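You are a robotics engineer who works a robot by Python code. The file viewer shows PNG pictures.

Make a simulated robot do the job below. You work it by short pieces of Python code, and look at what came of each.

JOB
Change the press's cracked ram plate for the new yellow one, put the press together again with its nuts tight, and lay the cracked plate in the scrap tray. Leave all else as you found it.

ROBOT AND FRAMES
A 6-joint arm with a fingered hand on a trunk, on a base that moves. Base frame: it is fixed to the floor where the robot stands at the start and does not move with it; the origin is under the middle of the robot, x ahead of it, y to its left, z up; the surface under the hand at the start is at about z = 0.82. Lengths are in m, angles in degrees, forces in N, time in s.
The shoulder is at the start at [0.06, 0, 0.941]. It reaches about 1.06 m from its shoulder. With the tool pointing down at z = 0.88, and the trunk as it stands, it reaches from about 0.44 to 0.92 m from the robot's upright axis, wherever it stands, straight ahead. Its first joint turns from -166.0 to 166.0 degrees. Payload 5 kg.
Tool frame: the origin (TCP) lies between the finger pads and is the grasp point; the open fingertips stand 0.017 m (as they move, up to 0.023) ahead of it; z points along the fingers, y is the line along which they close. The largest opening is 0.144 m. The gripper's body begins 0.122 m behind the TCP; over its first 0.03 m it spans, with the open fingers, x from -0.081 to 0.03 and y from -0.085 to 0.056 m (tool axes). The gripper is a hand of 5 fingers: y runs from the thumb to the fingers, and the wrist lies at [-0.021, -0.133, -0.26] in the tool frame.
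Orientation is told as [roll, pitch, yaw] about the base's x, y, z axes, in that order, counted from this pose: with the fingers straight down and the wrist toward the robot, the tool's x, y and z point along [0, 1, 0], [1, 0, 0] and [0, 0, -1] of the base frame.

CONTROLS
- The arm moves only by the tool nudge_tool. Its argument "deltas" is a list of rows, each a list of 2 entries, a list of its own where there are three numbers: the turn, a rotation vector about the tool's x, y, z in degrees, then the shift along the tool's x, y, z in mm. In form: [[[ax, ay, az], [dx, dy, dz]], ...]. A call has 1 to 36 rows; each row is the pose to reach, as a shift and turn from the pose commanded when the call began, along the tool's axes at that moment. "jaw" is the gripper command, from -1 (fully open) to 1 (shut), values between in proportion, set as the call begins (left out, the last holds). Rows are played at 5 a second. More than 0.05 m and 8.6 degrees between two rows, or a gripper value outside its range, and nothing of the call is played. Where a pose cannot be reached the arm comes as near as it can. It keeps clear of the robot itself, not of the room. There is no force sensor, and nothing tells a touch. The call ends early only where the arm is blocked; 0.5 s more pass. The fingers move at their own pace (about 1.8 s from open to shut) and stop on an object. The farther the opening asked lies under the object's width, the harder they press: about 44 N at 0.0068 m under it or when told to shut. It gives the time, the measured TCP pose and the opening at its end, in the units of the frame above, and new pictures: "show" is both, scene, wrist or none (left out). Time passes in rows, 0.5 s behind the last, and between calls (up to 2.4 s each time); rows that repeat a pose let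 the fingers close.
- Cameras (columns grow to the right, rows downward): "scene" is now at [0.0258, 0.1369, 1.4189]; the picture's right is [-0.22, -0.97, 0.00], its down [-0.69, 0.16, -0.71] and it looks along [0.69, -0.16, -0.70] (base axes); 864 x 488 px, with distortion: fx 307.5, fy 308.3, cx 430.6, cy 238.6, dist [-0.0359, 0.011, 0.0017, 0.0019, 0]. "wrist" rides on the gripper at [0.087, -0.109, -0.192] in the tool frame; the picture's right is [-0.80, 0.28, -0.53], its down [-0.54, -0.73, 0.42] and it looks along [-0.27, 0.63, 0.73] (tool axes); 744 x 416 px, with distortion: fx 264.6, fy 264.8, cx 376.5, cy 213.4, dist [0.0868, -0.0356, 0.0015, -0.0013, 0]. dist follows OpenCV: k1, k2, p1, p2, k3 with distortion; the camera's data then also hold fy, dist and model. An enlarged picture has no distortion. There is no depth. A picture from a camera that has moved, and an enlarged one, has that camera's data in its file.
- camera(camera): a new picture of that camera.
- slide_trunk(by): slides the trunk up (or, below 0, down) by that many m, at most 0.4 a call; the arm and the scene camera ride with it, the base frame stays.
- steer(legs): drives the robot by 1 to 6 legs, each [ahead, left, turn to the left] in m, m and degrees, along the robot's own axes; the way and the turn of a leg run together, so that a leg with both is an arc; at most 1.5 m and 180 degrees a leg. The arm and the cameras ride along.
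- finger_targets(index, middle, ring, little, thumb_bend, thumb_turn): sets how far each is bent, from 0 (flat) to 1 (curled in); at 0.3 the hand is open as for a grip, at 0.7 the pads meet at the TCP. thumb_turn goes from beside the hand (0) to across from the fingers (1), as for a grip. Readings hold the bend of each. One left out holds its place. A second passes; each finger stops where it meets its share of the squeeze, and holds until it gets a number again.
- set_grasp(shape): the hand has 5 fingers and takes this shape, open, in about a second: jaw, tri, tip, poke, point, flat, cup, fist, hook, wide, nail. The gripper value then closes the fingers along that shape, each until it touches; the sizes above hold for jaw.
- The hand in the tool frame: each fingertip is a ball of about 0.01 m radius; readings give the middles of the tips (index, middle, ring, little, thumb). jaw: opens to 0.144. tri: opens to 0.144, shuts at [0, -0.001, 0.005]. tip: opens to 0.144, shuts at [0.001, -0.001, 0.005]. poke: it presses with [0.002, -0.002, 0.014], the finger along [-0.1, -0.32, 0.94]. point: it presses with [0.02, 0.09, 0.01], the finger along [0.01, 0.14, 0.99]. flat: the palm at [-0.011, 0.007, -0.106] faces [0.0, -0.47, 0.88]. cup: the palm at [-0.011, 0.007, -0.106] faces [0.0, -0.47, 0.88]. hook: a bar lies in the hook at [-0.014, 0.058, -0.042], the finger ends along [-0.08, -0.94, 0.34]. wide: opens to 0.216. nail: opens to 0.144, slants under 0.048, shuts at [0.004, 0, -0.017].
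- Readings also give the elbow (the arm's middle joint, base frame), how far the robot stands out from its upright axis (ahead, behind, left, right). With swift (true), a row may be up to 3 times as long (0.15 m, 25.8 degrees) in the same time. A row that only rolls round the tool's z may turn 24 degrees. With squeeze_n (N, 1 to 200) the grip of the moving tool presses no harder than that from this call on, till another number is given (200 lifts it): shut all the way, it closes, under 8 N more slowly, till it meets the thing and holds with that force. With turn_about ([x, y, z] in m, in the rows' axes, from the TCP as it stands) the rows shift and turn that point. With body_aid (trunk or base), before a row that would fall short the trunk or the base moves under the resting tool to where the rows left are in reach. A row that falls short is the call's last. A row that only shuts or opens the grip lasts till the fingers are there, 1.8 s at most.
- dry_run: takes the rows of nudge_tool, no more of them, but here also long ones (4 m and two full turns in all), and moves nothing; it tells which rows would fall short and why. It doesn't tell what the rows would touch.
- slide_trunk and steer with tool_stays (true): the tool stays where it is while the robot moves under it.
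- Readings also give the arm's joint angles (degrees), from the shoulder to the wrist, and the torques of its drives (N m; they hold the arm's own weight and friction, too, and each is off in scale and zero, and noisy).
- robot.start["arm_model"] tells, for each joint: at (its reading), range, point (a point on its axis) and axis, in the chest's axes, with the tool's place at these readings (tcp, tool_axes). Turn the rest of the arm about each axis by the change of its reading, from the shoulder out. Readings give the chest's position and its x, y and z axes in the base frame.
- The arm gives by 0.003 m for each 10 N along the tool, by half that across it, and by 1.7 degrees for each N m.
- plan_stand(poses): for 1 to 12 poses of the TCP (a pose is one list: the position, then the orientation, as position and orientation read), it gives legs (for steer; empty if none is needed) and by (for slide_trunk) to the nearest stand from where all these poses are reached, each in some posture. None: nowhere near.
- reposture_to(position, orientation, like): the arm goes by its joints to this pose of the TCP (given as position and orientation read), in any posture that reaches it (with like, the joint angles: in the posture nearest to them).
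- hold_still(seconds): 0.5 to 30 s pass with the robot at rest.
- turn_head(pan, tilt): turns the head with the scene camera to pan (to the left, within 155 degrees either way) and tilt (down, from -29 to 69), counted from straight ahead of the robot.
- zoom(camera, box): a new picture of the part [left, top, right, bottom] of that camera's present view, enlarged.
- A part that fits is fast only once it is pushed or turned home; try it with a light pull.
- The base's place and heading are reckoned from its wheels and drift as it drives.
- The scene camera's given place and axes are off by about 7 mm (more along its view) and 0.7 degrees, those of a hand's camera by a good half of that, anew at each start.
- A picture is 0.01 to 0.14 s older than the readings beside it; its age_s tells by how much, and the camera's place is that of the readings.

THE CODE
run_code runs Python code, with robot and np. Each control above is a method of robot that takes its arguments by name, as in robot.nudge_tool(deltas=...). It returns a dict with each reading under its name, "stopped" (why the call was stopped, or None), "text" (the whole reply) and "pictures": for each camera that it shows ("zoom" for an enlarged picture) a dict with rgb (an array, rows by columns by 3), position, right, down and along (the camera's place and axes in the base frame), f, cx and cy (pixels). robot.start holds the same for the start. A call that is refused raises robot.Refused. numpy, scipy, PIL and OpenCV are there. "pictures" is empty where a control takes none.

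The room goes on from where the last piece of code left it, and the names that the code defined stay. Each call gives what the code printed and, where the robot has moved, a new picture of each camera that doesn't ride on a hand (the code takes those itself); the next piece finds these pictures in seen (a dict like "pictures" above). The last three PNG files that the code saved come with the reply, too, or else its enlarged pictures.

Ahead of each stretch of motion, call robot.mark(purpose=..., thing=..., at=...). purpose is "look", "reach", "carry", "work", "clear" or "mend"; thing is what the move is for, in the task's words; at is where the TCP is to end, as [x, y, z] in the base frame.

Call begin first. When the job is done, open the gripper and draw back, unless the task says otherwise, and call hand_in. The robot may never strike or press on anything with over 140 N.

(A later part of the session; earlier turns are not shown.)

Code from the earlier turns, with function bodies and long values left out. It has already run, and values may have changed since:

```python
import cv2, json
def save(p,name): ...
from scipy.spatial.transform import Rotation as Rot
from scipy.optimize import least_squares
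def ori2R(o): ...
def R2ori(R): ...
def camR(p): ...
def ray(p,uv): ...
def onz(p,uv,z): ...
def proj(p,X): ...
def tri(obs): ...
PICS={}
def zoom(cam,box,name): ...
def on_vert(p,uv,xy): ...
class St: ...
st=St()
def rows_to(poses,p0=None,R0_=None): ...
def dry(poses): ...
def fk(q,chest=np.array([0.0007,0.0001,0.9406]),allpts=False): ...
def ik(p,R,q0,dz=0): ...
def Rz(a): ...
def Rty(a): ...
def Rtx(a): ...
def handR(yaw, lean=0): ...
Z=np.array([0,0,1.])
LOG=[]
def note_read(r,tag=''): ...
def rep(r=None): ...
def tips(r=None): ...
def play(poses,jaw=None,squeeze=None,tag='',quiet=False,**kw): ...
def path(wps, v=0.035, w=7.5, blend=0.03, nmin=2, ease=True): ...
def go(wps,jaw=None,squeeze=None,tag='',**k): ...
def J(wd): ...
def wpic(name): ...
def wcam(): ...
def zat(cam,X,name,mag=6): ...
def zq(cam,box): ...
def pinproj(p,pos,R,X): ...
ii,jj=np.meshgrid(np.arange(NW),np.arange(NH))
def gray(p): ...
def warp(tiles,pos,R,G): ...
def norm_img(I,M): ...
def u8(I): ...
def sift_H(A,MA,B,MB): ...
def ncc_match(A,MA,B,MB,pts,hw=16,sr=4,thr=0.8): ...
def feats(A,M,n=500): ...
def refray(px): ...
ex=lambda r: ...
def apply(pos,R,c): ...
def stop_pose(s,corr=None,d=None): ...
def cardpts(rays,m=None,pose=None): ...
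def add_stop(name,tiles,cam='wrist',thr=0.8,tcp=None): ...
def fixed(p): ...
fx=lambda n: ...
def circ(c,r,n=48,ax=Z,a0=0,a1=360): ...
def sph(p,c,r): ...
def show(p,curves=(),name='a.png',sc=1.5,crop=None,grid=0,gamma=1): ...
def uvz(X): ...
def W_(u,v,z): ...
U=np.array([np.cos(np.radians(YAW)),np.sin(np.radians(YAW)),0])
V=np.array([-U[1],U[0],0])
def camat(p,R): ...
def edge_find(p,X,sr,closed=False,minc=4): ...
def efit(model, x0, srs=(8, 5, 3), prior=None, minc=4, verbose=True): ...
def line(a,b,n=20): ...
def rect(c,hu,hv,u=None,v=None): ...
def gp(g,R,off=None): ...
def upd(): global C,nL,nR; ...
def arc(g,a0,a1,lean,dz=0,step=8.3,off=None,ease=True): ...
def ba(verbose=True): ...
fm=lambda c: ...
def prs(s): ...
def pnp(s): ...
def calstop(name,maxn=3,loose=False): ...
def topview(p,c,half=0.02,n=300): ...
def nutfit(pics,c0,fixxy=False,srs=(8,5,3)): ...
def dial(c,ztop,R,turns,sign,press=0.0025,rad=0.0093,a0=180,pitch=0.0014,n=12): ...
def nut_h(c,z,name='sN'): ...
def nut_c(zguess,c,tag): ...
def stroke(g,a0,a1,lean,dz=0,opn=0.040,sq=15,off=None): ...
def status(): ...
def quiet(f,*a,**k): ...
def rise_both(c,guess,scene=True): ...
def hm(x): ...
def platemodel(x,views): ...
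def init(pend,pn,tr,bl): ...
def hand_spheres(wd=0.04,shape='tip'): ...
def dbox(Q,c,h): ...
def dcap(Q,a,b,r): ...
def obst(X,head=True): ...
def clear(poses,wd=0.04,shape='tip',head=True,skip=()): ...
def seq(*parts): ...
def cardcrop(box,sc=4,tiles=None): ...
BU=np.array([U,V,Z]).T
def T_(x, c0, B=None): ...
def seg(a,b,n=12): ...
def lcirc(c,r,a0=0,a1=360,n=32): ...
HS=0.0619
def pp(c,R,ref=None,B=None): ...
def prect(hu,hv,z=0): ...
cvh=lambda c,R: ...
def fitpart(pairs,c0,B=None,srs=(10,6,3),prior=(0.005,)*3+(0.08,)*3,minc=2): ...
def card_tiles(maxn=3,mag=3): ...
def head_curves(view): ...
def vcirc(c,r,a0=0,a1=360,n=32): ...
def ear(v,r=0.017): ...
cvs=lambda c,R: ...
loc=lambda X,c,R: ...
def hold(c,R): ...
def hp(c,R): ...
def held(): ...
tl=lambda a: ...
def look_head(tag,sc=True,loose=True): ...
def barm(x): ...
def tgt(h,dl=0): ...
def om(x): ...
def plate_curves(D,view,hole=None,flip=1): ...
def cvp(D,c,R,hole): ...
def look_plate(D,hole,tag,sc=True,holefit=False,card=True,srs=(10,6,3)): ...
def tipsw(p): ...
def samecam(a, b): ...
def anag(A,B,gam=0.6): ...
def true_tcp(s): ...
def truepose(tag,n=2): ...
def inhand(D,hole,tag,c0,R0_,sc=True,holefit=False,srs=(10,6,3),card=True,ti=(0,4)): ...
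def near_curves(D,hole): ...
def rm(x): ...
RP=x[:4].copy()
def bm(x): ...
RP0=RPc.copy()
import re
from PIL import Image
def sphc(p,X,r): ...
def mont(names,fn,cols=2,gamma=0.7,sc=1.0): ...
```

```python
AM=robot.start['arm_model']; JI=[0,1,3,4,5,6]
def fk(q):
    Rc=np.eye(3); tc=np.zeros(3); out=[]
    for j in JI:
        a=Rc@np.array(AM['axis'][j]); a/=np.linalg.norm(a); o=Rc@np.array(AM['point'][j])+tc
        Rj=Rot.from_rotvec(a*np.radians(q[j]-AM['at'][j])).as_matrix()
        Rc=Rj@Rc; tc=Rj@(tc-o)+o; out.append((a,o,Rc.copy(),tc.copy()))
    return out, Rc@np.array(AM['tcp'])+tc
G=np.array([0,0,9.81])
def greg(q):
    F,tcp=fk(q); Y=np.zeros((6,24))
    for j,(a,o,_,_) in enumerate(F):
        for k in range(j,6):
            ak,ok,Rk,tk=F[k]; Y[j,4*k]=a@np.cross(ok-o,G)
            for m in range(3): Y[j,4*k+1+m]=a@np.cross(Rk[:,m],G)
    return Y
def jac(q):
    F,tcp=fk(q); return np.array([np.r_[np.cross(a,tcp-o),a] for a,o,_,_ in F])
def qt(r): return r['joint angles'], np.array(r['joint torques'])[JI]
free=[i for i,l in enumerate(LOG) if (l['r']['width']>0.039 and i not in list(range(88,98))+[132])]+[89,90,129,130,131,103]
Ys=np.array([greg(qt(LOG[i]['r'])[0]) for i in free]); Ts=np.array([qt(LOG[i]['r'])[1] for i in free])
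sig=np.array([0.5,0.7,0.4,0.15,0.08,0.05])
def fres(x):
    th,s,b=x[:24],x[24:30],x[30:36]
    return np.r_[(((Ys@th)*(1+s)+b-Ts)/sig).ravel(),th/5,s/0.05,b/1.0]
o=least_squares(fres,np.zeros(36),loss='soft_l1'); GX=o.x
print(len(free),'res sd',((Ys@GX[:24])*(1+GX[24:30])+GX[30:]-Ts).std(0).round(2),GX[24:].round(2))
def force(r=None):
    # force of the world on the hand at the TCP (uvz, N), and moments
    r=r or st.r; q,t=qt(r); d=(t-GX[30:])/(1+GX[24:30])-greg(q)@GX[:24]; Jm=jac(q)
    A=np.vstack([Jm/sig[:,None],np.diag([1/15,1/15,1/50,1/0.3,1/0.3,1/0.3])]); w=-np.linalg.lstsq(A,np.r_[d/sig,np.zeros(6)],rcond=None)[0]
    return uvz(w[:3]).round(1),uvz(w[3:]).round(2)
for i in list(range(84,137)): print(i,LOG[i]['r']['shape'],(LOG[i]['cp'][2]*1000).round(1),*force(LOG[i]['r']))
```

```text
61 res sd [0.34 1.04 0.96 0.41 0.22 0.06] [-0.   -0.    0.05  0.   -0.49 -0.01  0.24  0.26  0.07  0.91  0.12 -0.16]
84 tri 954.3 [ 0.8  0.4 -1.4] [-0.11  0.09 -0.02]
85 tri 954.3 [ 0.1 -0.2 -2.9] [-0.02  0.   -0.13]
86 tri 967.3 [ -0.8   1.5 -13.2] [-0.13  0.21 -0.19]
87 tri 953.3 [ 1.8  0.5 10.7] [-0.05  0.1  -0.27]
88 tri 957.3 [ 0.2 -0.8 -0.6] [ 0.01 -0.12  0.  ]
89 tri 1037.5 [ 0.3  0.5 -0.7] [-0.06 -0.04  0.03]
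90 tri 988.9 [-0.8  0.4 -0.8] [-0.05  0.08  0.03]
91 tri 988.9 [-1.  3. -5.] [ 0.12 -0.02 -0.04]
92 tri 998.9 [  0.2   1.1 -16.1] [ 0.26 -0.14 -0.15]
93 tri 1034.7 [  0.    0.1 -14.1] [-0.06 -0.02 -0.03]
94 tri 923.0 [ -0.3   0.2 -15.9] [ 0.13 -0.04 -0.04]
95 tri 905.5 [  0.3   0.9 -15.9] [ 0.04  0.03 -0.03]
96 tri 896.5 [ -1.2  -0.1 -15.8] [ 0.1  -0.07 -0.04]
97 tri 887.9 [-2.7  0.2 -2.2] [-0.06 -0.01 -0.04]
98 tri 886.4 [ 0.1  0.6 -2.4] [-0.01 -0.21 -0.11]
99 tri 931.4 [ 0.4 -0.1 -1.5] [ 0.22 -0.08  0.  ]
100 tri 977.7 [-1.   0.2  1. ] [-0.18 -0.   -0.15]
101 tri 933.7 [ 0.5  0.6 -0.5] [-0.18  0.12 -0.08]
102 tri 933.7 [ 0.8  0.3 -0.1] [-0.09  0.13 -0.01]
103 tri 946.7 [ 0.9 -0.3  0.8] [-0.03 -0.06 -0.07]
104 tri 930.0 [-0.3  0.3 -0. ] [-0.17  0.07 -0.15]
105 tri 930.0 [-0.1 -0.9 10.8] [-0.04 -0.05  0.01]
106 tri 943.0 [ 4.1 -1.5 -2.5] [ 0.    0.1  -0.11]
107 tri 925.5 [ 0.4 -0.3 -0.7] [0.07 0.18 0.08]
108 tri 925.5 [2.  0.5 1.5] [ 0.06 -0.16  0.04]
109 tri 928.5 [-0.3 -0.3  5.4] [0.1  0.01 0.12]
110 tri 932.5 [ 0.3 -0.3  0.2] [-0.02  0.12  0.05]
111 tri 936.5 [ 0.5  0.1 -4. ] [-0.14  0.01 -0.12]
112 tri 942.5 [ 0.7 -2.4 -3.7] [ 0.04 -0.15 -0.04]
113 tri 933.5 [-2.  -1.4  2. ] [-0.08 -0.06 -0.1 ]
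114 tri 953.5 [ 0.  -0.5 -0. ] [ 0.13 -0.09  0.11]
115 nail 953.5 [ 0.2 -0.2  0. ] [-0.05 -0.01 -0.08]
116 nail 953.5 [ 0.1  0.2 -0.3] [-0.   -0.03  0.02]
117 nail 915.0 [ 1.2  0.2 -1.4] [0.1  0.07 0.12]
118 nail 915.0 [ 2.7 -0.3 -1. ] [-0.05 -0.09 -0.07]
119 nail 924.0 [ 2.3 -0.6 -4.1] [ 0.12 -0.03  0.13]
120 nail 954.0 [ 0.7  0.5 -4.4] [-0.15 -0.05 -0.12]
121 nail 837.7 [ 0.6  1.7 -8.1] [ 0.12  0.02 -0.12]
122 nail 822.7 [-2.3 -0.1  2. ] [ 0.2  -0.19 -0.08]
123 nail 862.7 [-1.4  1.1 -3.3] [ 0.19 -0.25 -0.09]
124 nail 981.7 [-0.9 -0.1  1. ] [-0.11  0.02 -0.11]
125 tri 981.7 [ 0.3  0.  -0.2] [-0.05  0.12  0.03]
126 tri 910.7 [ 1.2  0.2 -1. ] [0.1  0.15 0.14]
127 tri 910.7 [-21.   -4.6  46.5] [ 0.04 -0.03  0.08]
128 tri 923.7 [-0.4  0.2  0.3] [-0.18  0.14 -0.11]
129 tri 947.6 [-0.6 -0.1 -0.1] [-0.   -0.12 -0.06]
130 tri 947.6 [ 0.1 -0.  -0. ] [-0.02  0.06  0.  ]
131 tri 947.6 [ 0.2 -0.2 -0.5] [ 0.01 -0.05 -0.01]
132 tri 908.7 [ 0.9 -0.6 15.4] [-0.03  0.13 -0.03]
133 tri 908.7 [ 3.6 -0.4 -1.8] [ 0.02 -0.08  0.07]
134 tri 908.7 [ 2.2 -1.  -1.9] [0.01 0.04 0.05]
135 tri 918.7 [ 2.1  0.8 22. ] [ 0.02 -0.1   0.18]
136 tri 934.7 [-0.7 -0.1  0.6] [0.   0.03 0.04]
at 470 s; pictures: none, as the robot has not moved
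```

```python
ON=np.array([0.003,-0.0005,-0.0173])
LN=25; RL17=handR(17,LN); RL107=handR(107,LN)
GR=W_(0.5361,0.112,0.9040)
E=W_(-0.002,0.0,0.0004)   # true - commanded
p_hi=gp(GR+[0,0,0.066]-E,RL17,ON); p_lo=gp(GR-E,RL17,ON)
rows=path([p_hi],v=0.02,w=6)
print(len(rows),dry(rows+[p_lo])); print(clear(rows+[p_lo],0.14,'tri',head=False))
robot.mark(purpose='mend',thing='cracked ram plate',at=[float(x) for x in p_lo[0]])
play(rows)
r=robot.set_grasp(shape='nail'); note_read(r)
print(status(),force())
truepose('58')
w=fixed(zat('wrist',RP0+0.02*V,'w58a',2.5)); show(w,cvp(RP,RP0,BU,0.013),'a.png',sc=1.6,gamma=0.7)
```

```text
7 every row is in reach
fingertips at the last pose, as now bent (base frame): [[0.52, 0.275, 0.88], [0.526, 0.254, 0.889], [0.474, 0.252, 0.975], [0.475, 0.243, 0.991], [0.444, 0.241, 0.886]]
{'stack': (25, 7)}
t 471.5 pos [0.4844, 0.255, 0.9571] ori [-25.3, -0.1, 16.7] w 0.06 | err mm [-0.9  0.   1.9] deg [-0.26 -0.18 -0.3 ] stopped: None
t 472 err [-0.9  0.1  1.9] w 0.1325 tips [[0.7, 78.9, 5.3], [0.0, -82.4, 3.6]] (array([-0.8,  0.4,  0.2]), array([-0.03,  0.06, -0.1 ]))
Traceback (most recent call last):
  File "code27", line 4, in quiet
    with contextlib.redirect_stdout(io.StringIO()): return f(*a,**k)
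                                                           ~^^^^^^^^
  File "code19", line 35, in calstop
    s=add_stop(name,T,tcp=(st.mp.copy(),st.mR.copy())); s['cmd']=(st.p.copy(),st.R.copy()); s['loose']=loose
  File "code13", line 18, in add_stop
    G=cardpts(GR); p,R=stop_pose(s); I,M=warp(tiles,p,R,G); B=norm_img(I,M)
                                         ~~~~^^^^^^^^^^^^^
  File "code11", line 25, in warp
    acc+=w*cv2.remap(gray(p),uv[...,0],uv[...,1],cv2.INTER_CUBIC); ws+=w
    ^^^^^^^^^^^^^^^^^^^^^^^^^^^^^^^^^^^^^^^^^^^^^^^^^^^^^^^^^^^^^
ValueError: non-broadcastable output operand with shape (3,) doesn't match the broadcast shape (1,3)
at 473 s; pictures: scene, 559_zoom.png, 560_zoom.png
```

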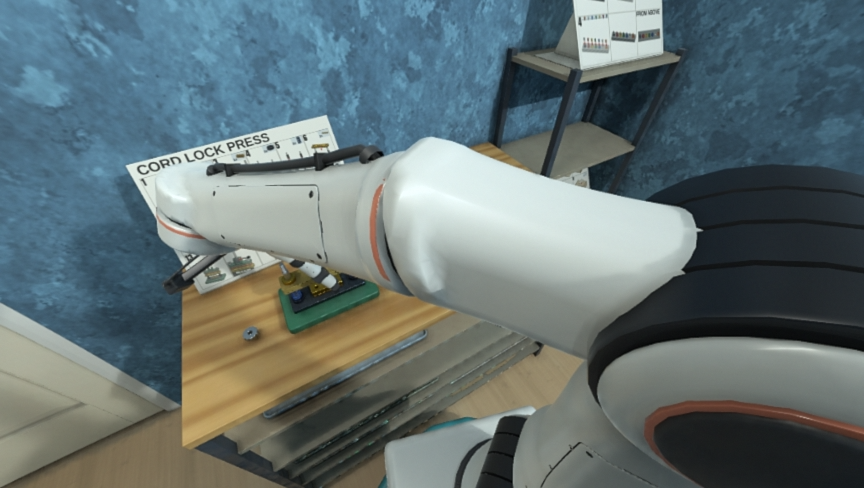

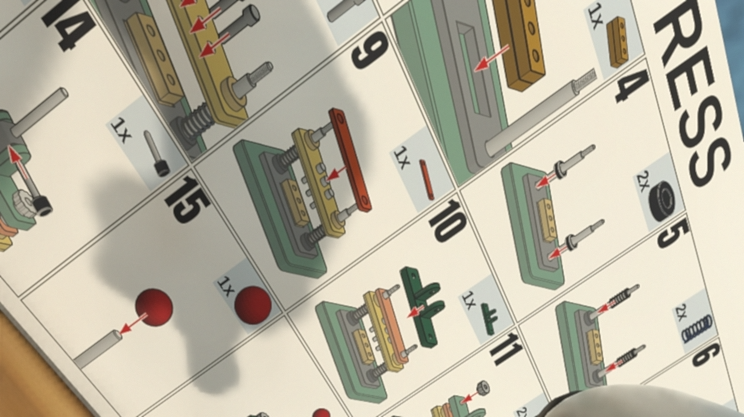

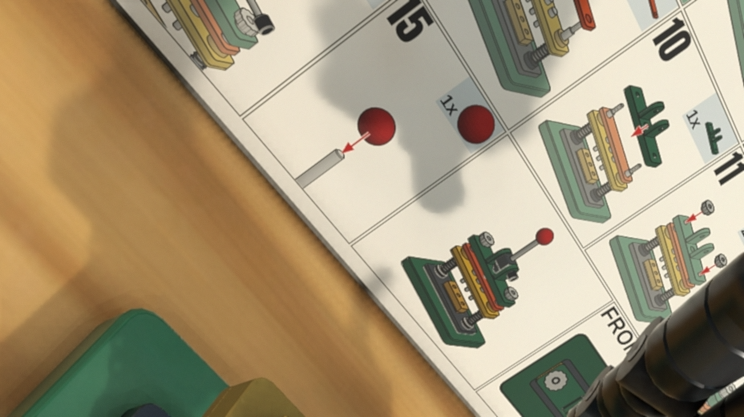

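```python
import linecache
GRAM=W_(0.5361,0.112,0.9040); ECMD=W_(-0.002,0.0,0.0004)
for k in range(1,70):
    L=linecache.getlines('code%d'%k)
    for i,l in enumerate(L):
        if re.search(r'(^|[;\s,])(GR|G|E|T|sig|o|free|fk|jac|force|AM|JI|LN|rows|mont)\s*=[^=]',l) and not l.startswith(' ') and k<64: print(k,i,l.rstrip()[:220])
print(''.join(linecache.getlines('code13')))
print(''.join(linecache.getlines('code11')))
```

```text
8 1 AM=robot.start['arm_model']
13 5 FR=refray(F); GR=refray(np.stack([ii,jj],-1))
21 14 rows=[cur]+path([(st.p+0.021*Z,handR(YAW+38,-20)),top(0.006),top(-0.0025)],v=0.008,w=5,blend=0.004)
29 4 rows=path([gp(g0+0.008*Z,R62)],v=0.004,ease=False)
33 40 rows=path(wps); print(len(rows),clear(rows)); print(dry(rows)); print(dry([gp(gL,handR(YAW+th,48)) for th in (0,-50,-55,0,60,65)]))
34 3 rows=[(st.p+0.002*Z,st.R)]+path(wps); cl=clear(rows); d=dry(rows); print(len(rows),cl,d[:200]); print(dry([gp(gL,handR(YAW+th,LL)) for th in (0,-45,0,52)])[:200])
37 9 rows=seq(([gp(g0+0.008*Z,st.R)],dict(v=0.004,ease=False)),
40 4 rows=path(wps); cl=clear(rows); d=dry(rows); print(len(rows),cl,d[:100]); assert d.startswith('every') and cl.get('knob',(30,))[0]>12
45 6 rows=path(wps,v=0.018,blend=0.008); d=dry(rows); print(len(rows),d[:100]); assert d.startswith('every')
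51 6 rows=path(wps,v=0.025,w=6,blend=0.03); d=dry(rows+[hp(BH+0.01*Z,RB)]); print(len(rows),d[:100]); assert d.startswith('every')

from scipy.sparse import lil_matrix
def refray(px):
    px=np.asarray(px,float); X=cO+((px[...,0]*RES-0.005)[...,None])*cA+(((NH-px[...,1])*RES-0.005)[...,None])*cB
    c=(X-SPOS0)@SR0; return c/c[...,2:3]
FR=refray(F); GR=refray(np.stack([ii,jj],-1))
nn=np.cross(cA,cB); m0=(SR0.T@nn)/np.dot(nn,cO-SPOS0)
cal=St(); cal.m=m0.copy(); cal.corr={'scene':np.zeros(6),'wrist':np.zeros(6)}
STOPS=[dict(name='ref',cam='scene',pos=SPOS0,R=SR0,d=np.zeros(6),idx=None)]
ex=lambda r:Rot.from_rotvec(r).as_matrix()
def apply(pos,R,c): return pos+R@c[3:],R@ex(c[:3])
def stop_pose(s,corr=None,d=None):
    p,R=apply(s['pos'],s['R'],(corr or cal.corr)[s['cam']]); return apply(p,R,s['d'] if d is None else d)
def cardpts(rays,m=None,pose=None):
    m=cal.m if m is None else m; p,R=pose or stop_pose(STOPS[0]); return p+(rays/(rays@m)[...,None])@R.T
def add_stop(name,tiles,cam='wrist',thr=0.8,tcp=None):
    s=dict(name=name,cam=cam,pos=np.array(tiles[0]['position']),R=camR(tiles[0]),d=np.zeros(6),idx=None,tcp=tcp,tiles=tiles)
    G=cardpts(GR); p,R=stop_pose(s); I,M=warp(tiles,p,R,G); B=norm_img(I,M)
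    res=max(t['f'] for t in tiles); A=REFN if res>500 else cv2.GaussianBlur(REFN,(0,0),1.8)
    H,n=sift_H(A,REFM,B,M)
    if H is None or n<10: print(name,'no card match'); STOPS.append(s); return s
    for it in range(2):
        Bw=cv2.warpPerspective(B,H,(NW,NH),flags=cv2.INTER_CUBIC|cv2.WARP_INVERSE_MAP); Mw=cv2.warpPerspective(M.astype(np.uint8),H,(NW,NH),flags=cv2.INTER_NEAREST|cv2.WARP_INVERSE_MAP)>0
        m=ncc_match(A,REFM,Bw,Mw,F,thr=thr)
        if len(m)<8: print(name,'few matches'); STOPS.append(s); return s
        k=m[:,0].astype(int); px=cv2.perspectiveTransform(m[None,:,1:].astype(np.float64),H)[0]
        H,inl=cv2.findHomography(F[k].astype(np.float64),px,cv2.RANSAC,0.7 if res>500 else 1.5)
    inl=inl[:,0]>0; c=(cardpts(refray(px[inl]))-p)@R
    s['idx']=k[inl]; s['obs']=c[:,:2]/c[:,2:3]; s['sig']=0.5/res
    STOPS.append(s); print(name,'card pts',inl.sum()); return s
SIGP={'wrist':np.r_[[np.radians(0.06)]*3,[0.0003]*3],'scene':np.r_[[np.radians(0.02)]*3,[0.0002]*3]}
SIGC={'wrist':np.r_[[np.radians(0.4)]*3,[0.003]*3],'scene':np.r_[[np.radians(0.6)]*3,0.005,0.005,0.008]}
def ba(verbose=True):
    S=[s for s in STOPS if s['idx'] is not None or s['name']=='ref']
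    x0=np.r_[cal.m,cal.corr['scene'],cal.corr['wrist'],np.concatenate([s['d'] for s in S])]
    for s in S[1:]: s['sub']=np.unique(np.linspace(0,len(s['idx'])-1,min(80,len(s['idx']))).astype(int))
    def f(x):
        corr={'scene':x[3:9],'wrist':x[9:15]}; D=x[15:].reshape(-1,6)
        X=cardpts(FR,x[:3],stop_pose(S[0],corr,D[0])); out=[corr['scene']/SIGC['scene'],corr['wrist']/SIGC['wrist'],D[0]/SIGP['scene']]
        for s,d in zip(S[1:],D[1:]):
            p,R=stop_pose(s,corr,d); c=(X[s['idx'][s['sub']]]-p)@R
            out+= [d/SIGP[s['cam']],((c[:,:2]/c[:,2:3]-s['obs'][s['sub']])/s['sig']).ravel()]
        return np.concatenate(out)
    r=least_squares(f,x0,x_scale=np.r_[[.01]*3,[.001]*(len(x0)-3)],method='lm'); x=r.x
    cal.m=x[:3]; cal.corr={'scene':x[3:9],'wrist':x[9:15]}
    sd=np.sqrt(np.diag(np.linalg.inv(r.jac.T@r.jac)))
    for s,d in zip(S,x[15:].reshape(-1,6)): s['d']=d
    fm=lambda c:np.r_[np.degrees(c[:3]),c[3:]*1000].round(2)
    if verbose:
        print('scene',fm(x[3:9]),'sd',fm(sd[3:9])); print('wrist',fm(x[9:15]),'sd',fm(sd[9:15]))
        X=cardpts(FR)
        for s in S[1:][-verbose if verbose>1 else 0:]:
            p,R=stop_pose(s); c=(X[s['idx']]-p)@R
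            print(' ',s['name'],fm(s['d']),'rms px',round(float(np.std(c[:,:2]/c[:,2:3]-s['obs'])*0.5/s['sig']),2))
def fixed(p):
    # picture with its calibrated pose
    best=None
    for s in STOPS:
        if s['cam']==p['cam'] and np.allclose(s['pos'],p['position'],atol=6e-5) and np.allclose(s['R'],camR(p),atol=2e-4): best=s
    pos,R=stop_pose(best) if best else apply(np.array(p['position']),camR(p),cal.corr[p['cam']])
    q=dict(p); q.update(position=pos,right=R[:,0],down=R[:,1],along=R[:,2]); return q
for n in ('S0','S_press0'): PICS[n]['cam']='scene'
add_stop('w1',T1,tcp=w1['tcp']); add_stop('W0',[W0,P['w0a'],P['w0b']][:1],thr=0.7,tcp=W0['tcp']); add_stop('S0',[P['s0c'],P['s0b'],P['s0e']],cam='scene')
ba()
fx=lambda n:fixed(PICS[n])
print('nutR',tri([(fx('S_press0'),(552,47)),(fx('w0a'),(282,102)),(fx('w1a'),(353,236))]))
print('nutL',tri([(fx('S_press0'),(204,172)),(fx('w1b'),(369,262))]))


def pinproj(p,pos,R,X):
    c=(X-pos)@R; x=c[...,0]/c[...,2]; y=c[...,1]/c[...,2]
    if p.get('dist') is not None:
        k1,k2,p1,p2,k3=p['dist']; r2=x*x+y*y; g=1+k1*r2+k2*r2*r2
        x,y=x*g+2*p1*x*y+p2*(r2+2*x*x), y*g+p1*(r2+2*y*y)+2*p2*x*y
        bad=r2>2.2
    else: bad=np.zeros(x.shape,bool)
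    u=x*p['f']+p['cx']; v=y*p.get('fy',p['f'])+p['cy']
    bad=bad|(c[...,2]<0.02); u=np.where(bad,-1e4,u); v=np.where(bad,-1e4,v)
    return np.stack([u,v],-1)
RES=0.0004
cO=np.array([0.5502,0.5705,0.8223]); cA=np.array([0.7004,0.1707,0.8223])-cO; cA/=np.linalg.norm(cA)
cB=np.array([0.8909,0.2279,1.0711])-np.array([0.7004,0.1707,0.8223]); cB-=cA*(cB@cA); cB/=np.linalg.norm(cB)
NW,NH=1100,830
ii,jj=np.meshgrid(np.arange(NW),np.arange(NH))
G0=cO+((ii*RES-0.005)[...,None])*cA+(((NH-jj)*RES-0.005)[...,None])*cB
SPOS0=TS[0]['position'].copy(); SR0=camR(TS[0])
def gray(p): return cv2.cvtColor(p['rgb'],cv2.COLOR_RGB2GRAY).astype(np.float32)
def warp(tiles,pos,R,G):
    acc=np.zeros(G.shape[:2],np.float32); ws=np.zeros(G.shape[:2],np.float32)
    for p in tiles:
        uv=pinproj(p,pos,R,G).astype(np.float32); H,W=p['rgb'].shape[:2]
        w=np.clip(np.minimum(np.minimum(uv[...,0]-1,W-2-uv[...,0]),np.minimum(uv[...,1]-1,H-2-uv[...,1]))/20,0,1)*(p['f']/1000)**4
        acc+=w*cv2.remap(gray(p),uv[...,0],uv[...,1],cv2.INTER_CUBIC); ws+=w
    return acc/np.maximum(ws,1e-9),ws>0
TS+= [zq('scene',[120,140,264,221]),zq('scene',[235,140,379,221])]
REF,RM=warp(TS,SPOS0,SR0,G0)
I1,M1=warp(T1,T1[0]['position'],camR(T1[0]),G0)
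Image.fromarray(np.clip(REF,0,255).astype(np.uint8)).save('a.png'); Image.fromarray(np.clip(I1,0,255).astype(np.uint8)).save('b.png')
at 473 s; pictures: none, as the robot has not moved
```

```python
GR=refray(np.stack([ii,jj],-1))
GRAV_=np.array([0,0,9.81]); SIGT_=np.array([0.5,0.7,0.4,0.15,0.08,0.05])
def greg(q):
    F_,tcp=fk(q); Y=np.zeros((6,24))
    for j,(a,o,_,_) in enumerate(F_):
        for k in range(j,6):
            ak,ok,Rk,tk=F_[k]; Y[j,4*k]=a@np.cross(ok-o,GRAV_)
            for m in range(3): Y[j,4*k+1+m]=a@np.cross(Rk[:,m],GRAV_)
    return Y
def force(r=None):
    r=r or st.r; q,t=qt(r); d=(t-GX[30:])/(1+GX[24:30])-greg(q)@GX[:24]; Jm=jac(q)
    A=np.vstack([Jm/SIGT_[:,None],np.diag([1/15,1/15,1/50,1/0.3,1/0.3,1/0.3])]); w=-np.linalg.lstsq(A,np.r_[d/SIGT_,np.zeros(6)],rcond=None)[0]
    return 'F uvz %s M %s'%(uvz(w[:3]).round(1),uvz(w[3:]).round(2))
truepose('58')
print('rot err deg (uvz)',np.degrees(uvz(Rot.from_matrix(st.tR@st.R.T).as_rotvec())).round(2))
w=fixed(zat('wrist',RP0+0.02*V,'w58a',2.5)); show(w,cvp(RP,RP0,BU,0.013),'a.png',sc=1.6,gamma=0.7)
s=fixed(zat('scene',RP0,'s58a',6)); show(s,cvp(RP,RP0,BU,0.013),'b.png',sc=1.6,gamma=0.7)
c,R=fitpart([(w,plate_curves(RP,'w'))],RP0,BU); print(uvz(c),uvz(RP0))
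```

```text
true-cmd uvz mm [-1.6  0.   1.6] z 0.9568
rot err deg (uvz) [-0.26 -0.05 -0.36]
fit: n 65 med|res| 0.18
[0.5377 0.1112 0.9135] [0.536  0.1116 0.9142]
at 479 s; pictures: a.png, s58a.png, b.png
```

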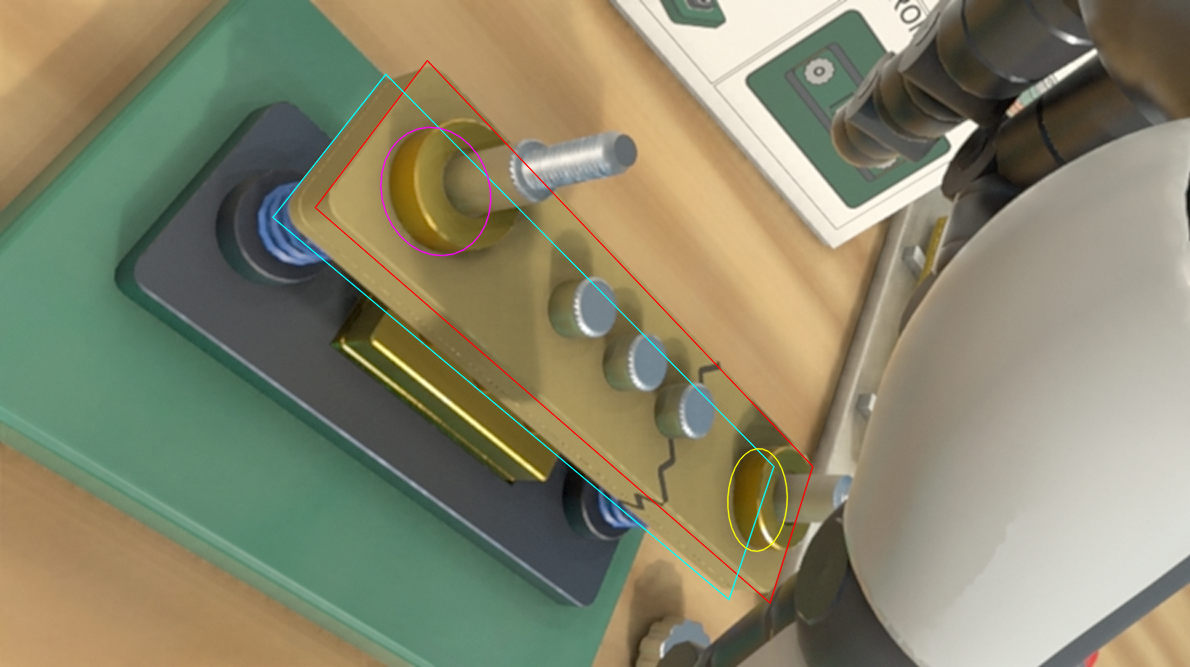

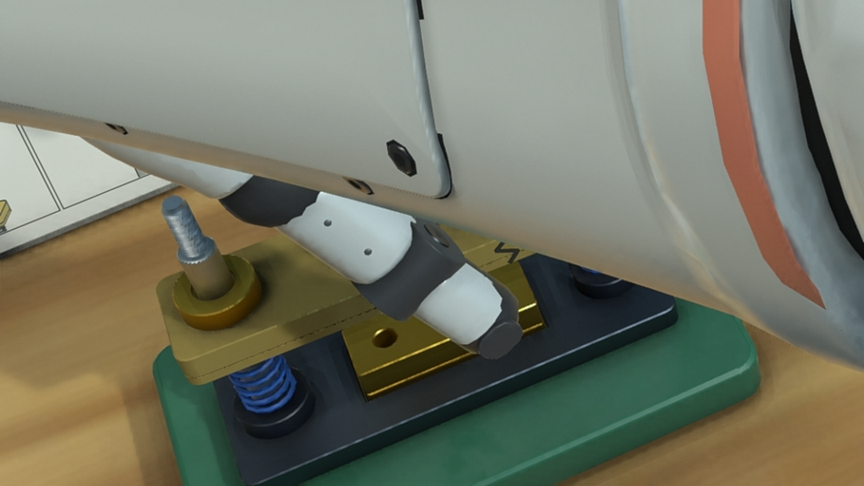

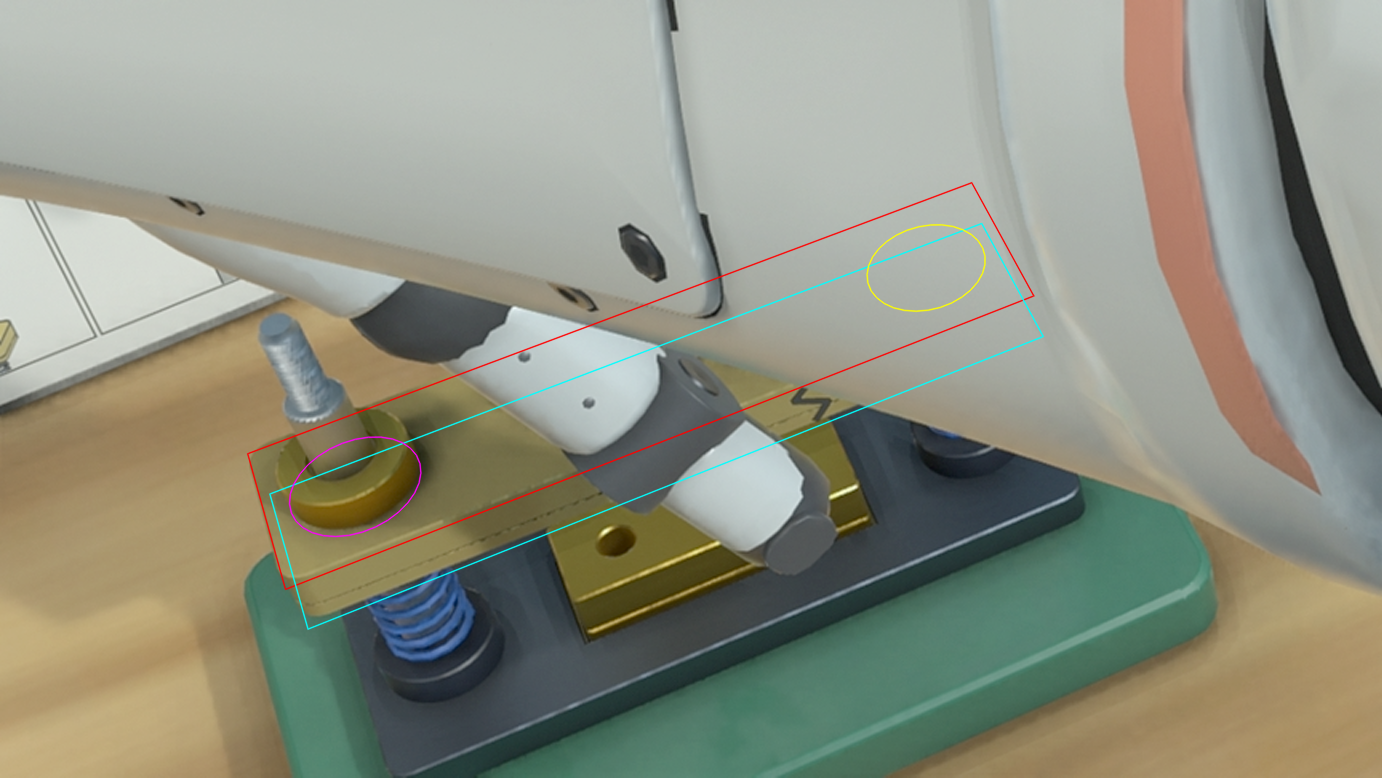

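```python
ECMD=W_(-0.0015,0.0,0.0008); GRAM=W_(0.5364,0.1116,0.9040)
p_lo=gp(GRAM-ECMD,RL17,ON)
robot.mark(purpose='reach',thing='cracked ram plate',at=[float(x) for x in p_lo[0]])
rows=[(st.p.copy(),st.R.copy())]+path([p_lo],v=0.016)
play(rows,jaw=J(0.047),squeeze=7)
print(status(),force())
truepose('59')
Tt=st.tp+tips()@st.tR.T; print((np.array([uvz(t) for t in Tt])*1000).round(1))
w=fixed(zat('wrist',RP0+0.012*V,'w59a',3)); show(w,cvp(RP,RP0,BU,0.013)[:2]+[sphc(w,Tt[0],0.009),sphc(w,Tt[4],0.0105)],'a.png',sc=1.8,gamma=0.7)
s=fixed(zat('scene',RP0,'s59a',6))
```

```text
t 482.2 pos [0.4836, 0.2535, 0.8896] ori [-25.3, 0.0, 16.7] w 0.0455 | err mm [-1.6 -1.   0.8] deg [-0.29 -0.09 -0.3 ] stopped: None
t 482 err [-1.6 -1.   0.8] w 0.0455 tips [[2.3, 34.0, -16.2], [1.8, -35.1, -17.8]] F uvz [-1.2  0.4  0.4] M [-0.08  0.13 -0.12]
true-cmd uvz mm [-1.5 -0.   0.5] z 0.8893
[[570.9 110.3 903. ]
 [531.8 118.4 956.1]
 [527.1 102.6 975.3]
 [524.2  92.8 991.6]
 [501.8 111.  904.6]]
at 482 s; pictures: scene, w59a.png, a.png, s59a.png
```

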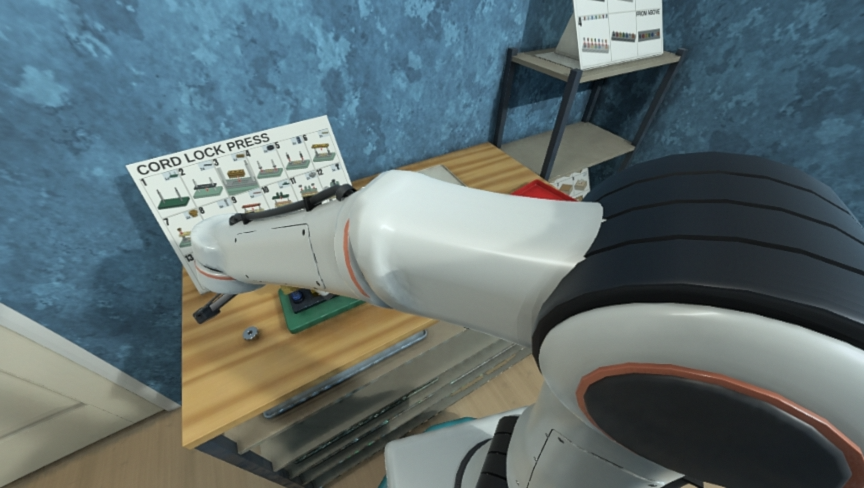

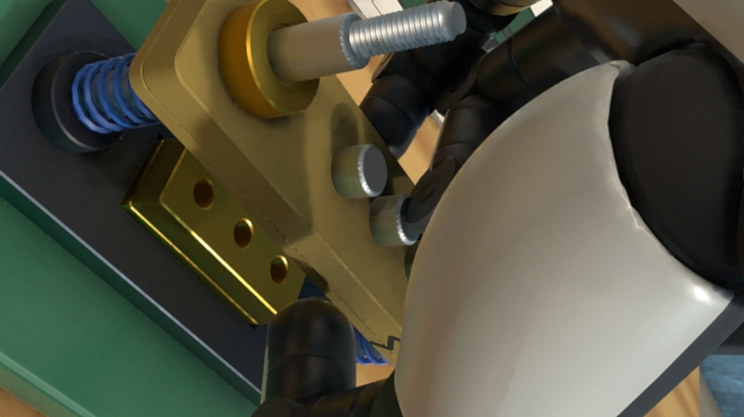

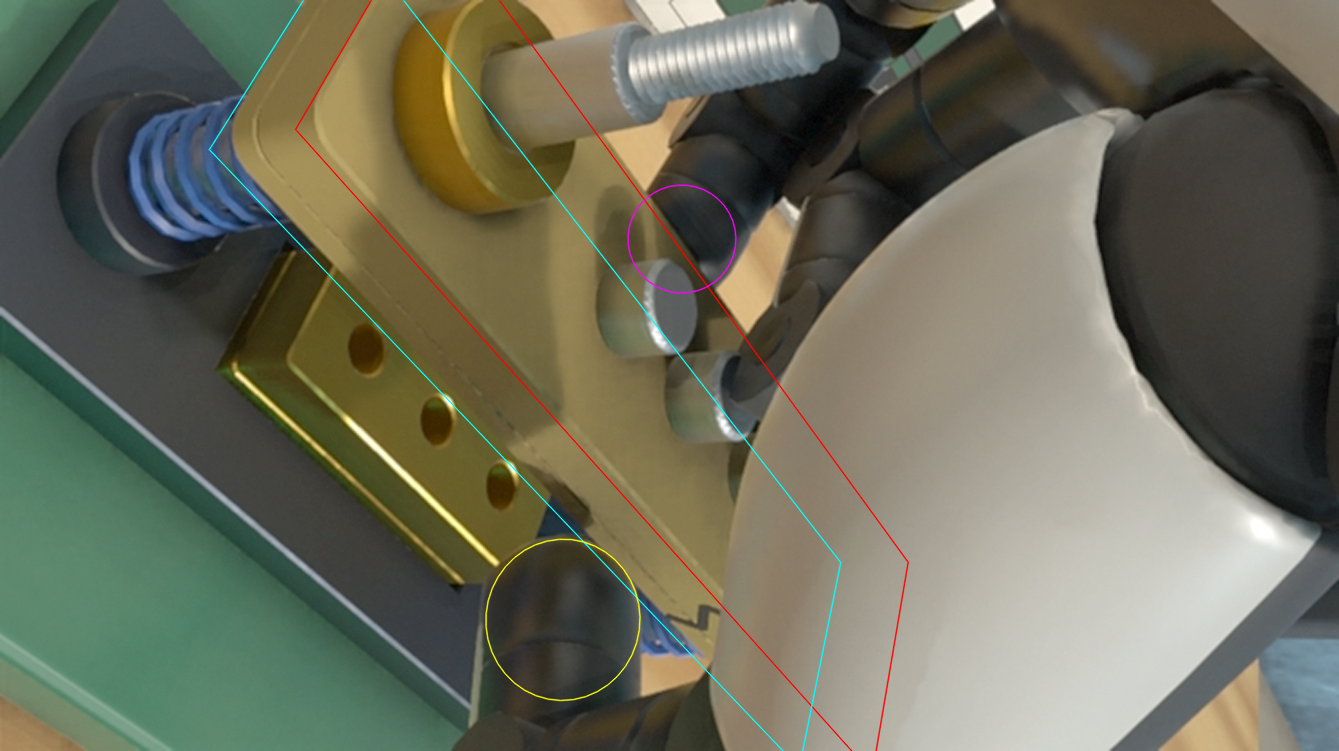

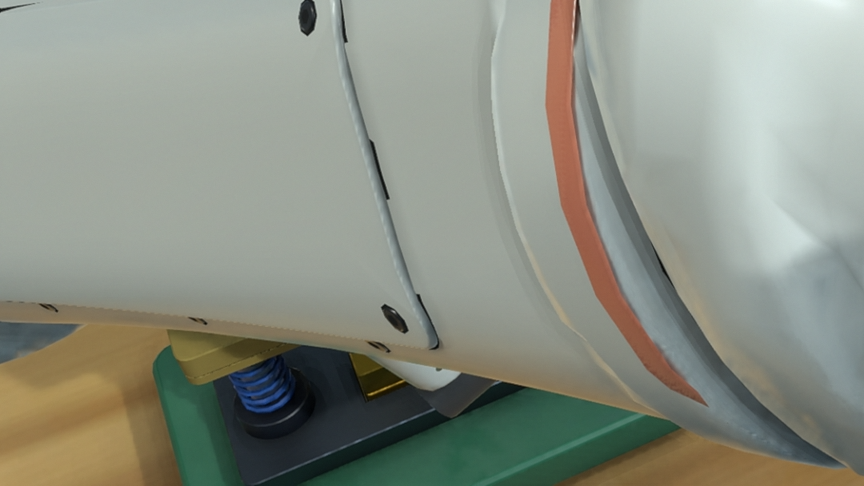

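```python
def here(): return (st.p.copy(),st.R.copy())
def rd(): print(status(),force())
play([here()],jaw=1,squeeze=7,quiet=True); rd()
play([here(),here()],jaw=1,squeeze=18,quiet=True); rd()
truepose('60')
Tt=st.tp+tips()@st.tR.T; print((np.array([uvz(t) for t in Tt])*1000).round(1)[[0,4]])
w=fixed(zat('wrist',RP0+0.012*V,'w60a',3)); show(w,cvp(RP,RP0,BU,0.013)[:2]+[sphc(w,Tt[0],0.009),sphc(w,Tt[4],0.0105)],'a.png',sc=1.8,gamma=0.7)
```

```text
t 484 err [-1.8 -0.6 -1.3] w 0.0342 tips [[3.3, 26.3, -15.9], [3.1, -28.2, -18.1]] F uvz [ 0.3  0.2 -1.3] M [0.21 0.04 0.11]
t 484 err [-1.3  1.2  3.1] w 0.0308 tips [[2.6, 23.2, -16.1], [3.1, -26.5, -18.9]] F uvz [0.9 1.2 8.5] M [ 0.16  0.17 -0.19]
true-cmd uvz mm [-1.1  0.6  2.7] z 0.8915
[[560.5 111.2 905. ]
 [510.8 113.3 907.2]]
at 488 s; pictures: scene, w60a.png, a.png
```

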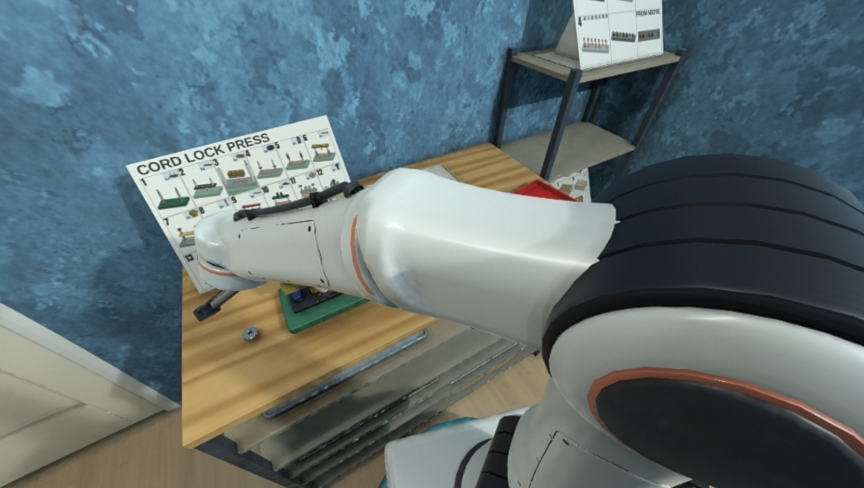

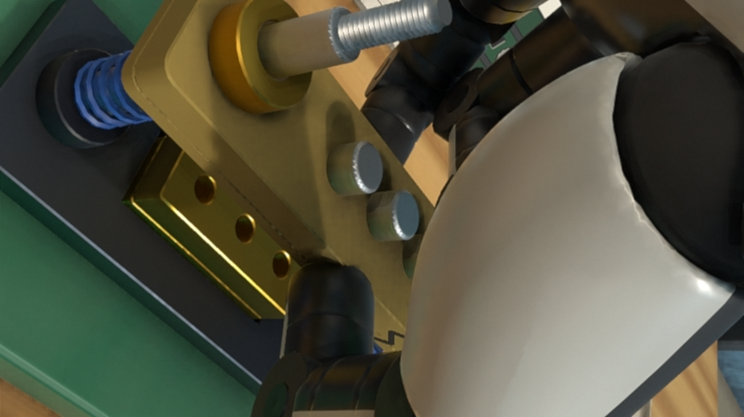

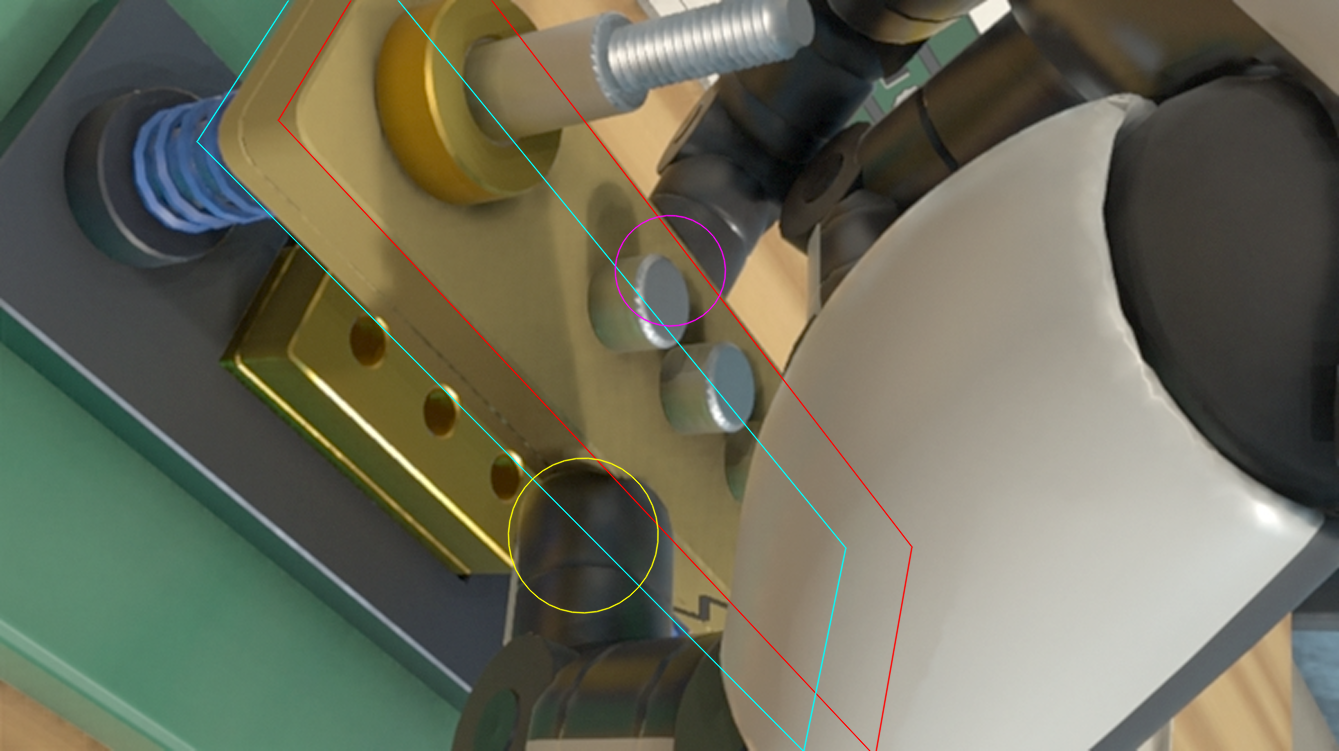

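```python
robot.mark(purpose='carry',thing='cracked ram plate',at=[float(x) for x in st.p+0.075*Z])
play([(st.p+0.0015*k*Z,st.R) for k in (1,2,3)],quiet=True); rd()
truepose('61')
Tt=st.tp+tips()@st.tR.T; print((np.array([uvz(t) for t in Tt])*1000).round(1)[[0,4]])
w=fixed(zat('wrist',RP0+0.012*V,'w61a',3)); show(w,cvp(RP,RP0,BU,0.013)[:2]+[sphc(w,Tt[0],0.009),sphc(w,Tt[4],0.0105)],'a.png',sc=1.8,gamma=0.7)
```

```text
t 489 err [-1.   0.7  0.2] w 0.0308 tips [[2.6, 23.2, -16.1], [3.1, -26.5, -18.9]] F uvz [0.9 0.1 2.8] M [0.54 0.33 0.04]
true-cmd uvz mm [-1.3  0.3  0.6] z 0.8939
[[560.3 110.7 907.6]
 [510.6 112.4 909.9]]
at 492 s; pictures: scene, w61a.png, a.png
```

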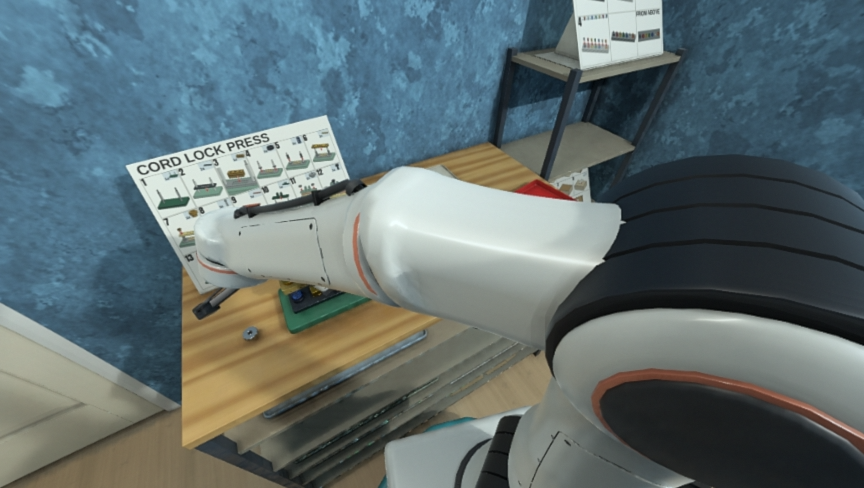

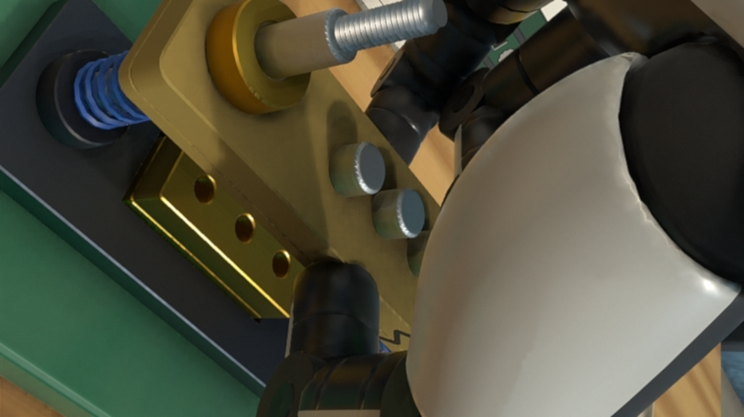

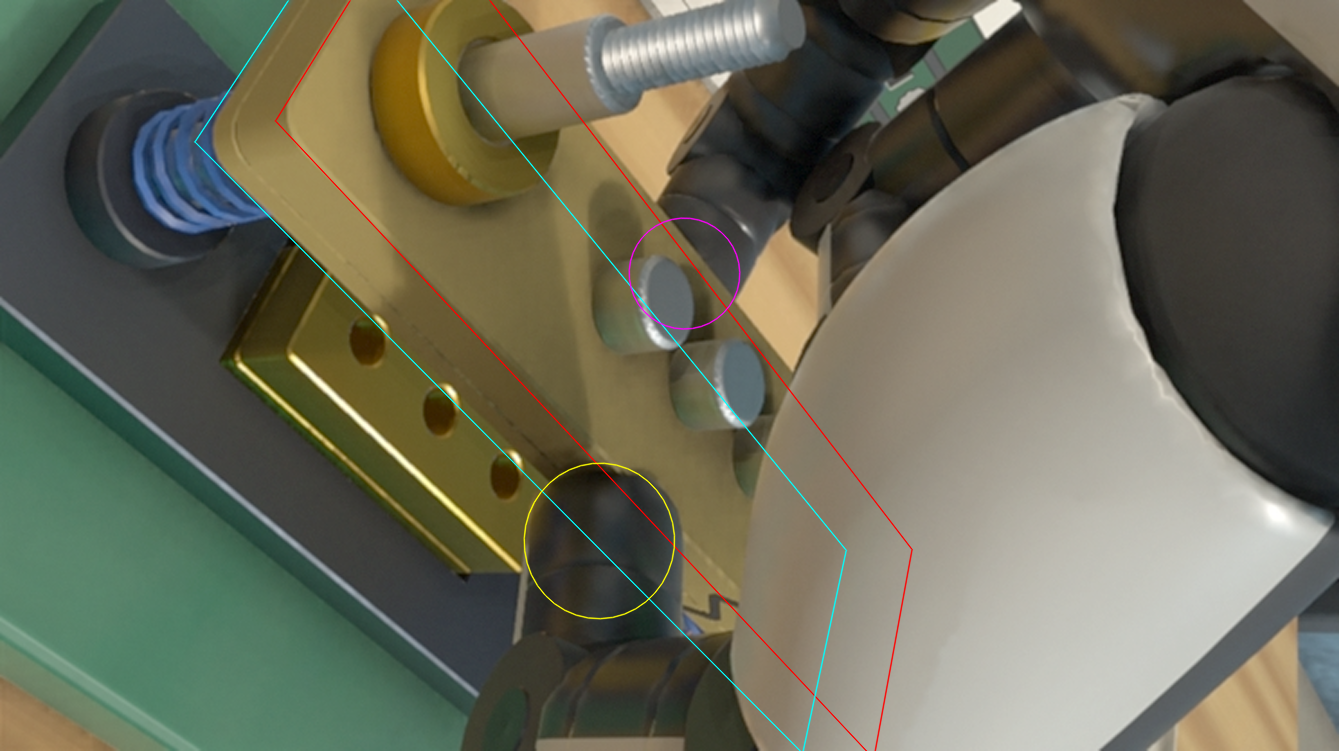

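```python
def ram_curves_w():
    hu,hv,th=RP[1:4]; e=hu-0.006
    return [seg([-hu,0.012,0],[-hu,hv-0.008,0]),seg([-hu,0.012,-th],[-hu,hv-0.008,-th]),seg([hu,-0.012,0],[hu,0.05,0]),seg([-e,hv,0],[0.005,hv,0]),seg([-e,hv,-th],[0.0,hv,-th])]
def rotd(R,B=None): return np.degrees(Rot.from_matrix((BU if B is None else B).T@R).as_rotvec()).round(2)
for n in ['w59a','w60a','w61a']:
    w=fx(n)
    c,R=fitpart([(w,ram_curves_w()+[lcirc([0,0.0199,0.008],0.0058),lcirc([0,0,0.008],0.0058)])],RP0,BU,prior=(0.002,0.001,0.004,0.05,0.05,0.01))
    print(n,(uvz(c)*1000).round(1),rotd(R))
    for k in (0.0199,0):
        X0=RP0+k*V+0.008*Z
        x=efit(lambda x:[(w,circ(X0+x[0]*U+x[1]*Z,0.0058))],np.zeros(2),srs=(10,6,3),prior=np.array([0.005,0.005]),minc=2,verbose=False); print('  punch',k,(x*1000).round(1))
    X0=RP0+HS*V+0.0084*Z
    x=efit(lambda x:[(w,circ(X0+x[0]*U+x[1]*Z,0.0125))],np.zeros(2),srs=(10,6,3),prior=np.array([0.005,0.005]),minc=2,verbose=False); print('  bush',(x*1000).round(1))
a,b=PICS['w60a']['rgb'],PICS['w61a']['rgb']
g=lambda im:(255*(cv2.cvtColor(im,cv2.COLOR_RGB2GRAY)/255.)**0.6).astype(np.uint8)
Image.fromarray(cv2.resize(np.dstack([g(a),g(b),g(b)]),None,fx=2,fy=2,interpolation=cv2.INTER_CUBIC)).save('a.png')
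p=wpic('w61'); show(fixed(p),[],'b.png',sc=2,gamma=0.7)
```

```text
fit: n 114 med|res| 0.35
w59a [536.2 111.6 916. ] [-1.23  1.84 -0.94]
  punch 0.0199 [1.5 1.1]
  punch 0 [0.6 1.6]
  bush [-0.5  1.6]
fit: n 120 med|res| 0.52
w60a [535.5 111.4 916.1] [-0.84 -0.46 -0.05]
  punch 0.0199 [-0.1  1.9]
  punch 0 [-0.2  1.9]
  bush [-1.1  1.9]
fit: n 118 med|res| 0.46
w61a [535.3 112.  918.4] [-3.16  2.44 -0.52]
  punch 0.0199 [-0.1  2.9]
  punch 0 [1.3 2.1]
  bush [-0.8  1.5]
at 495 s; pictures: a.png, w61.png, b.png
```

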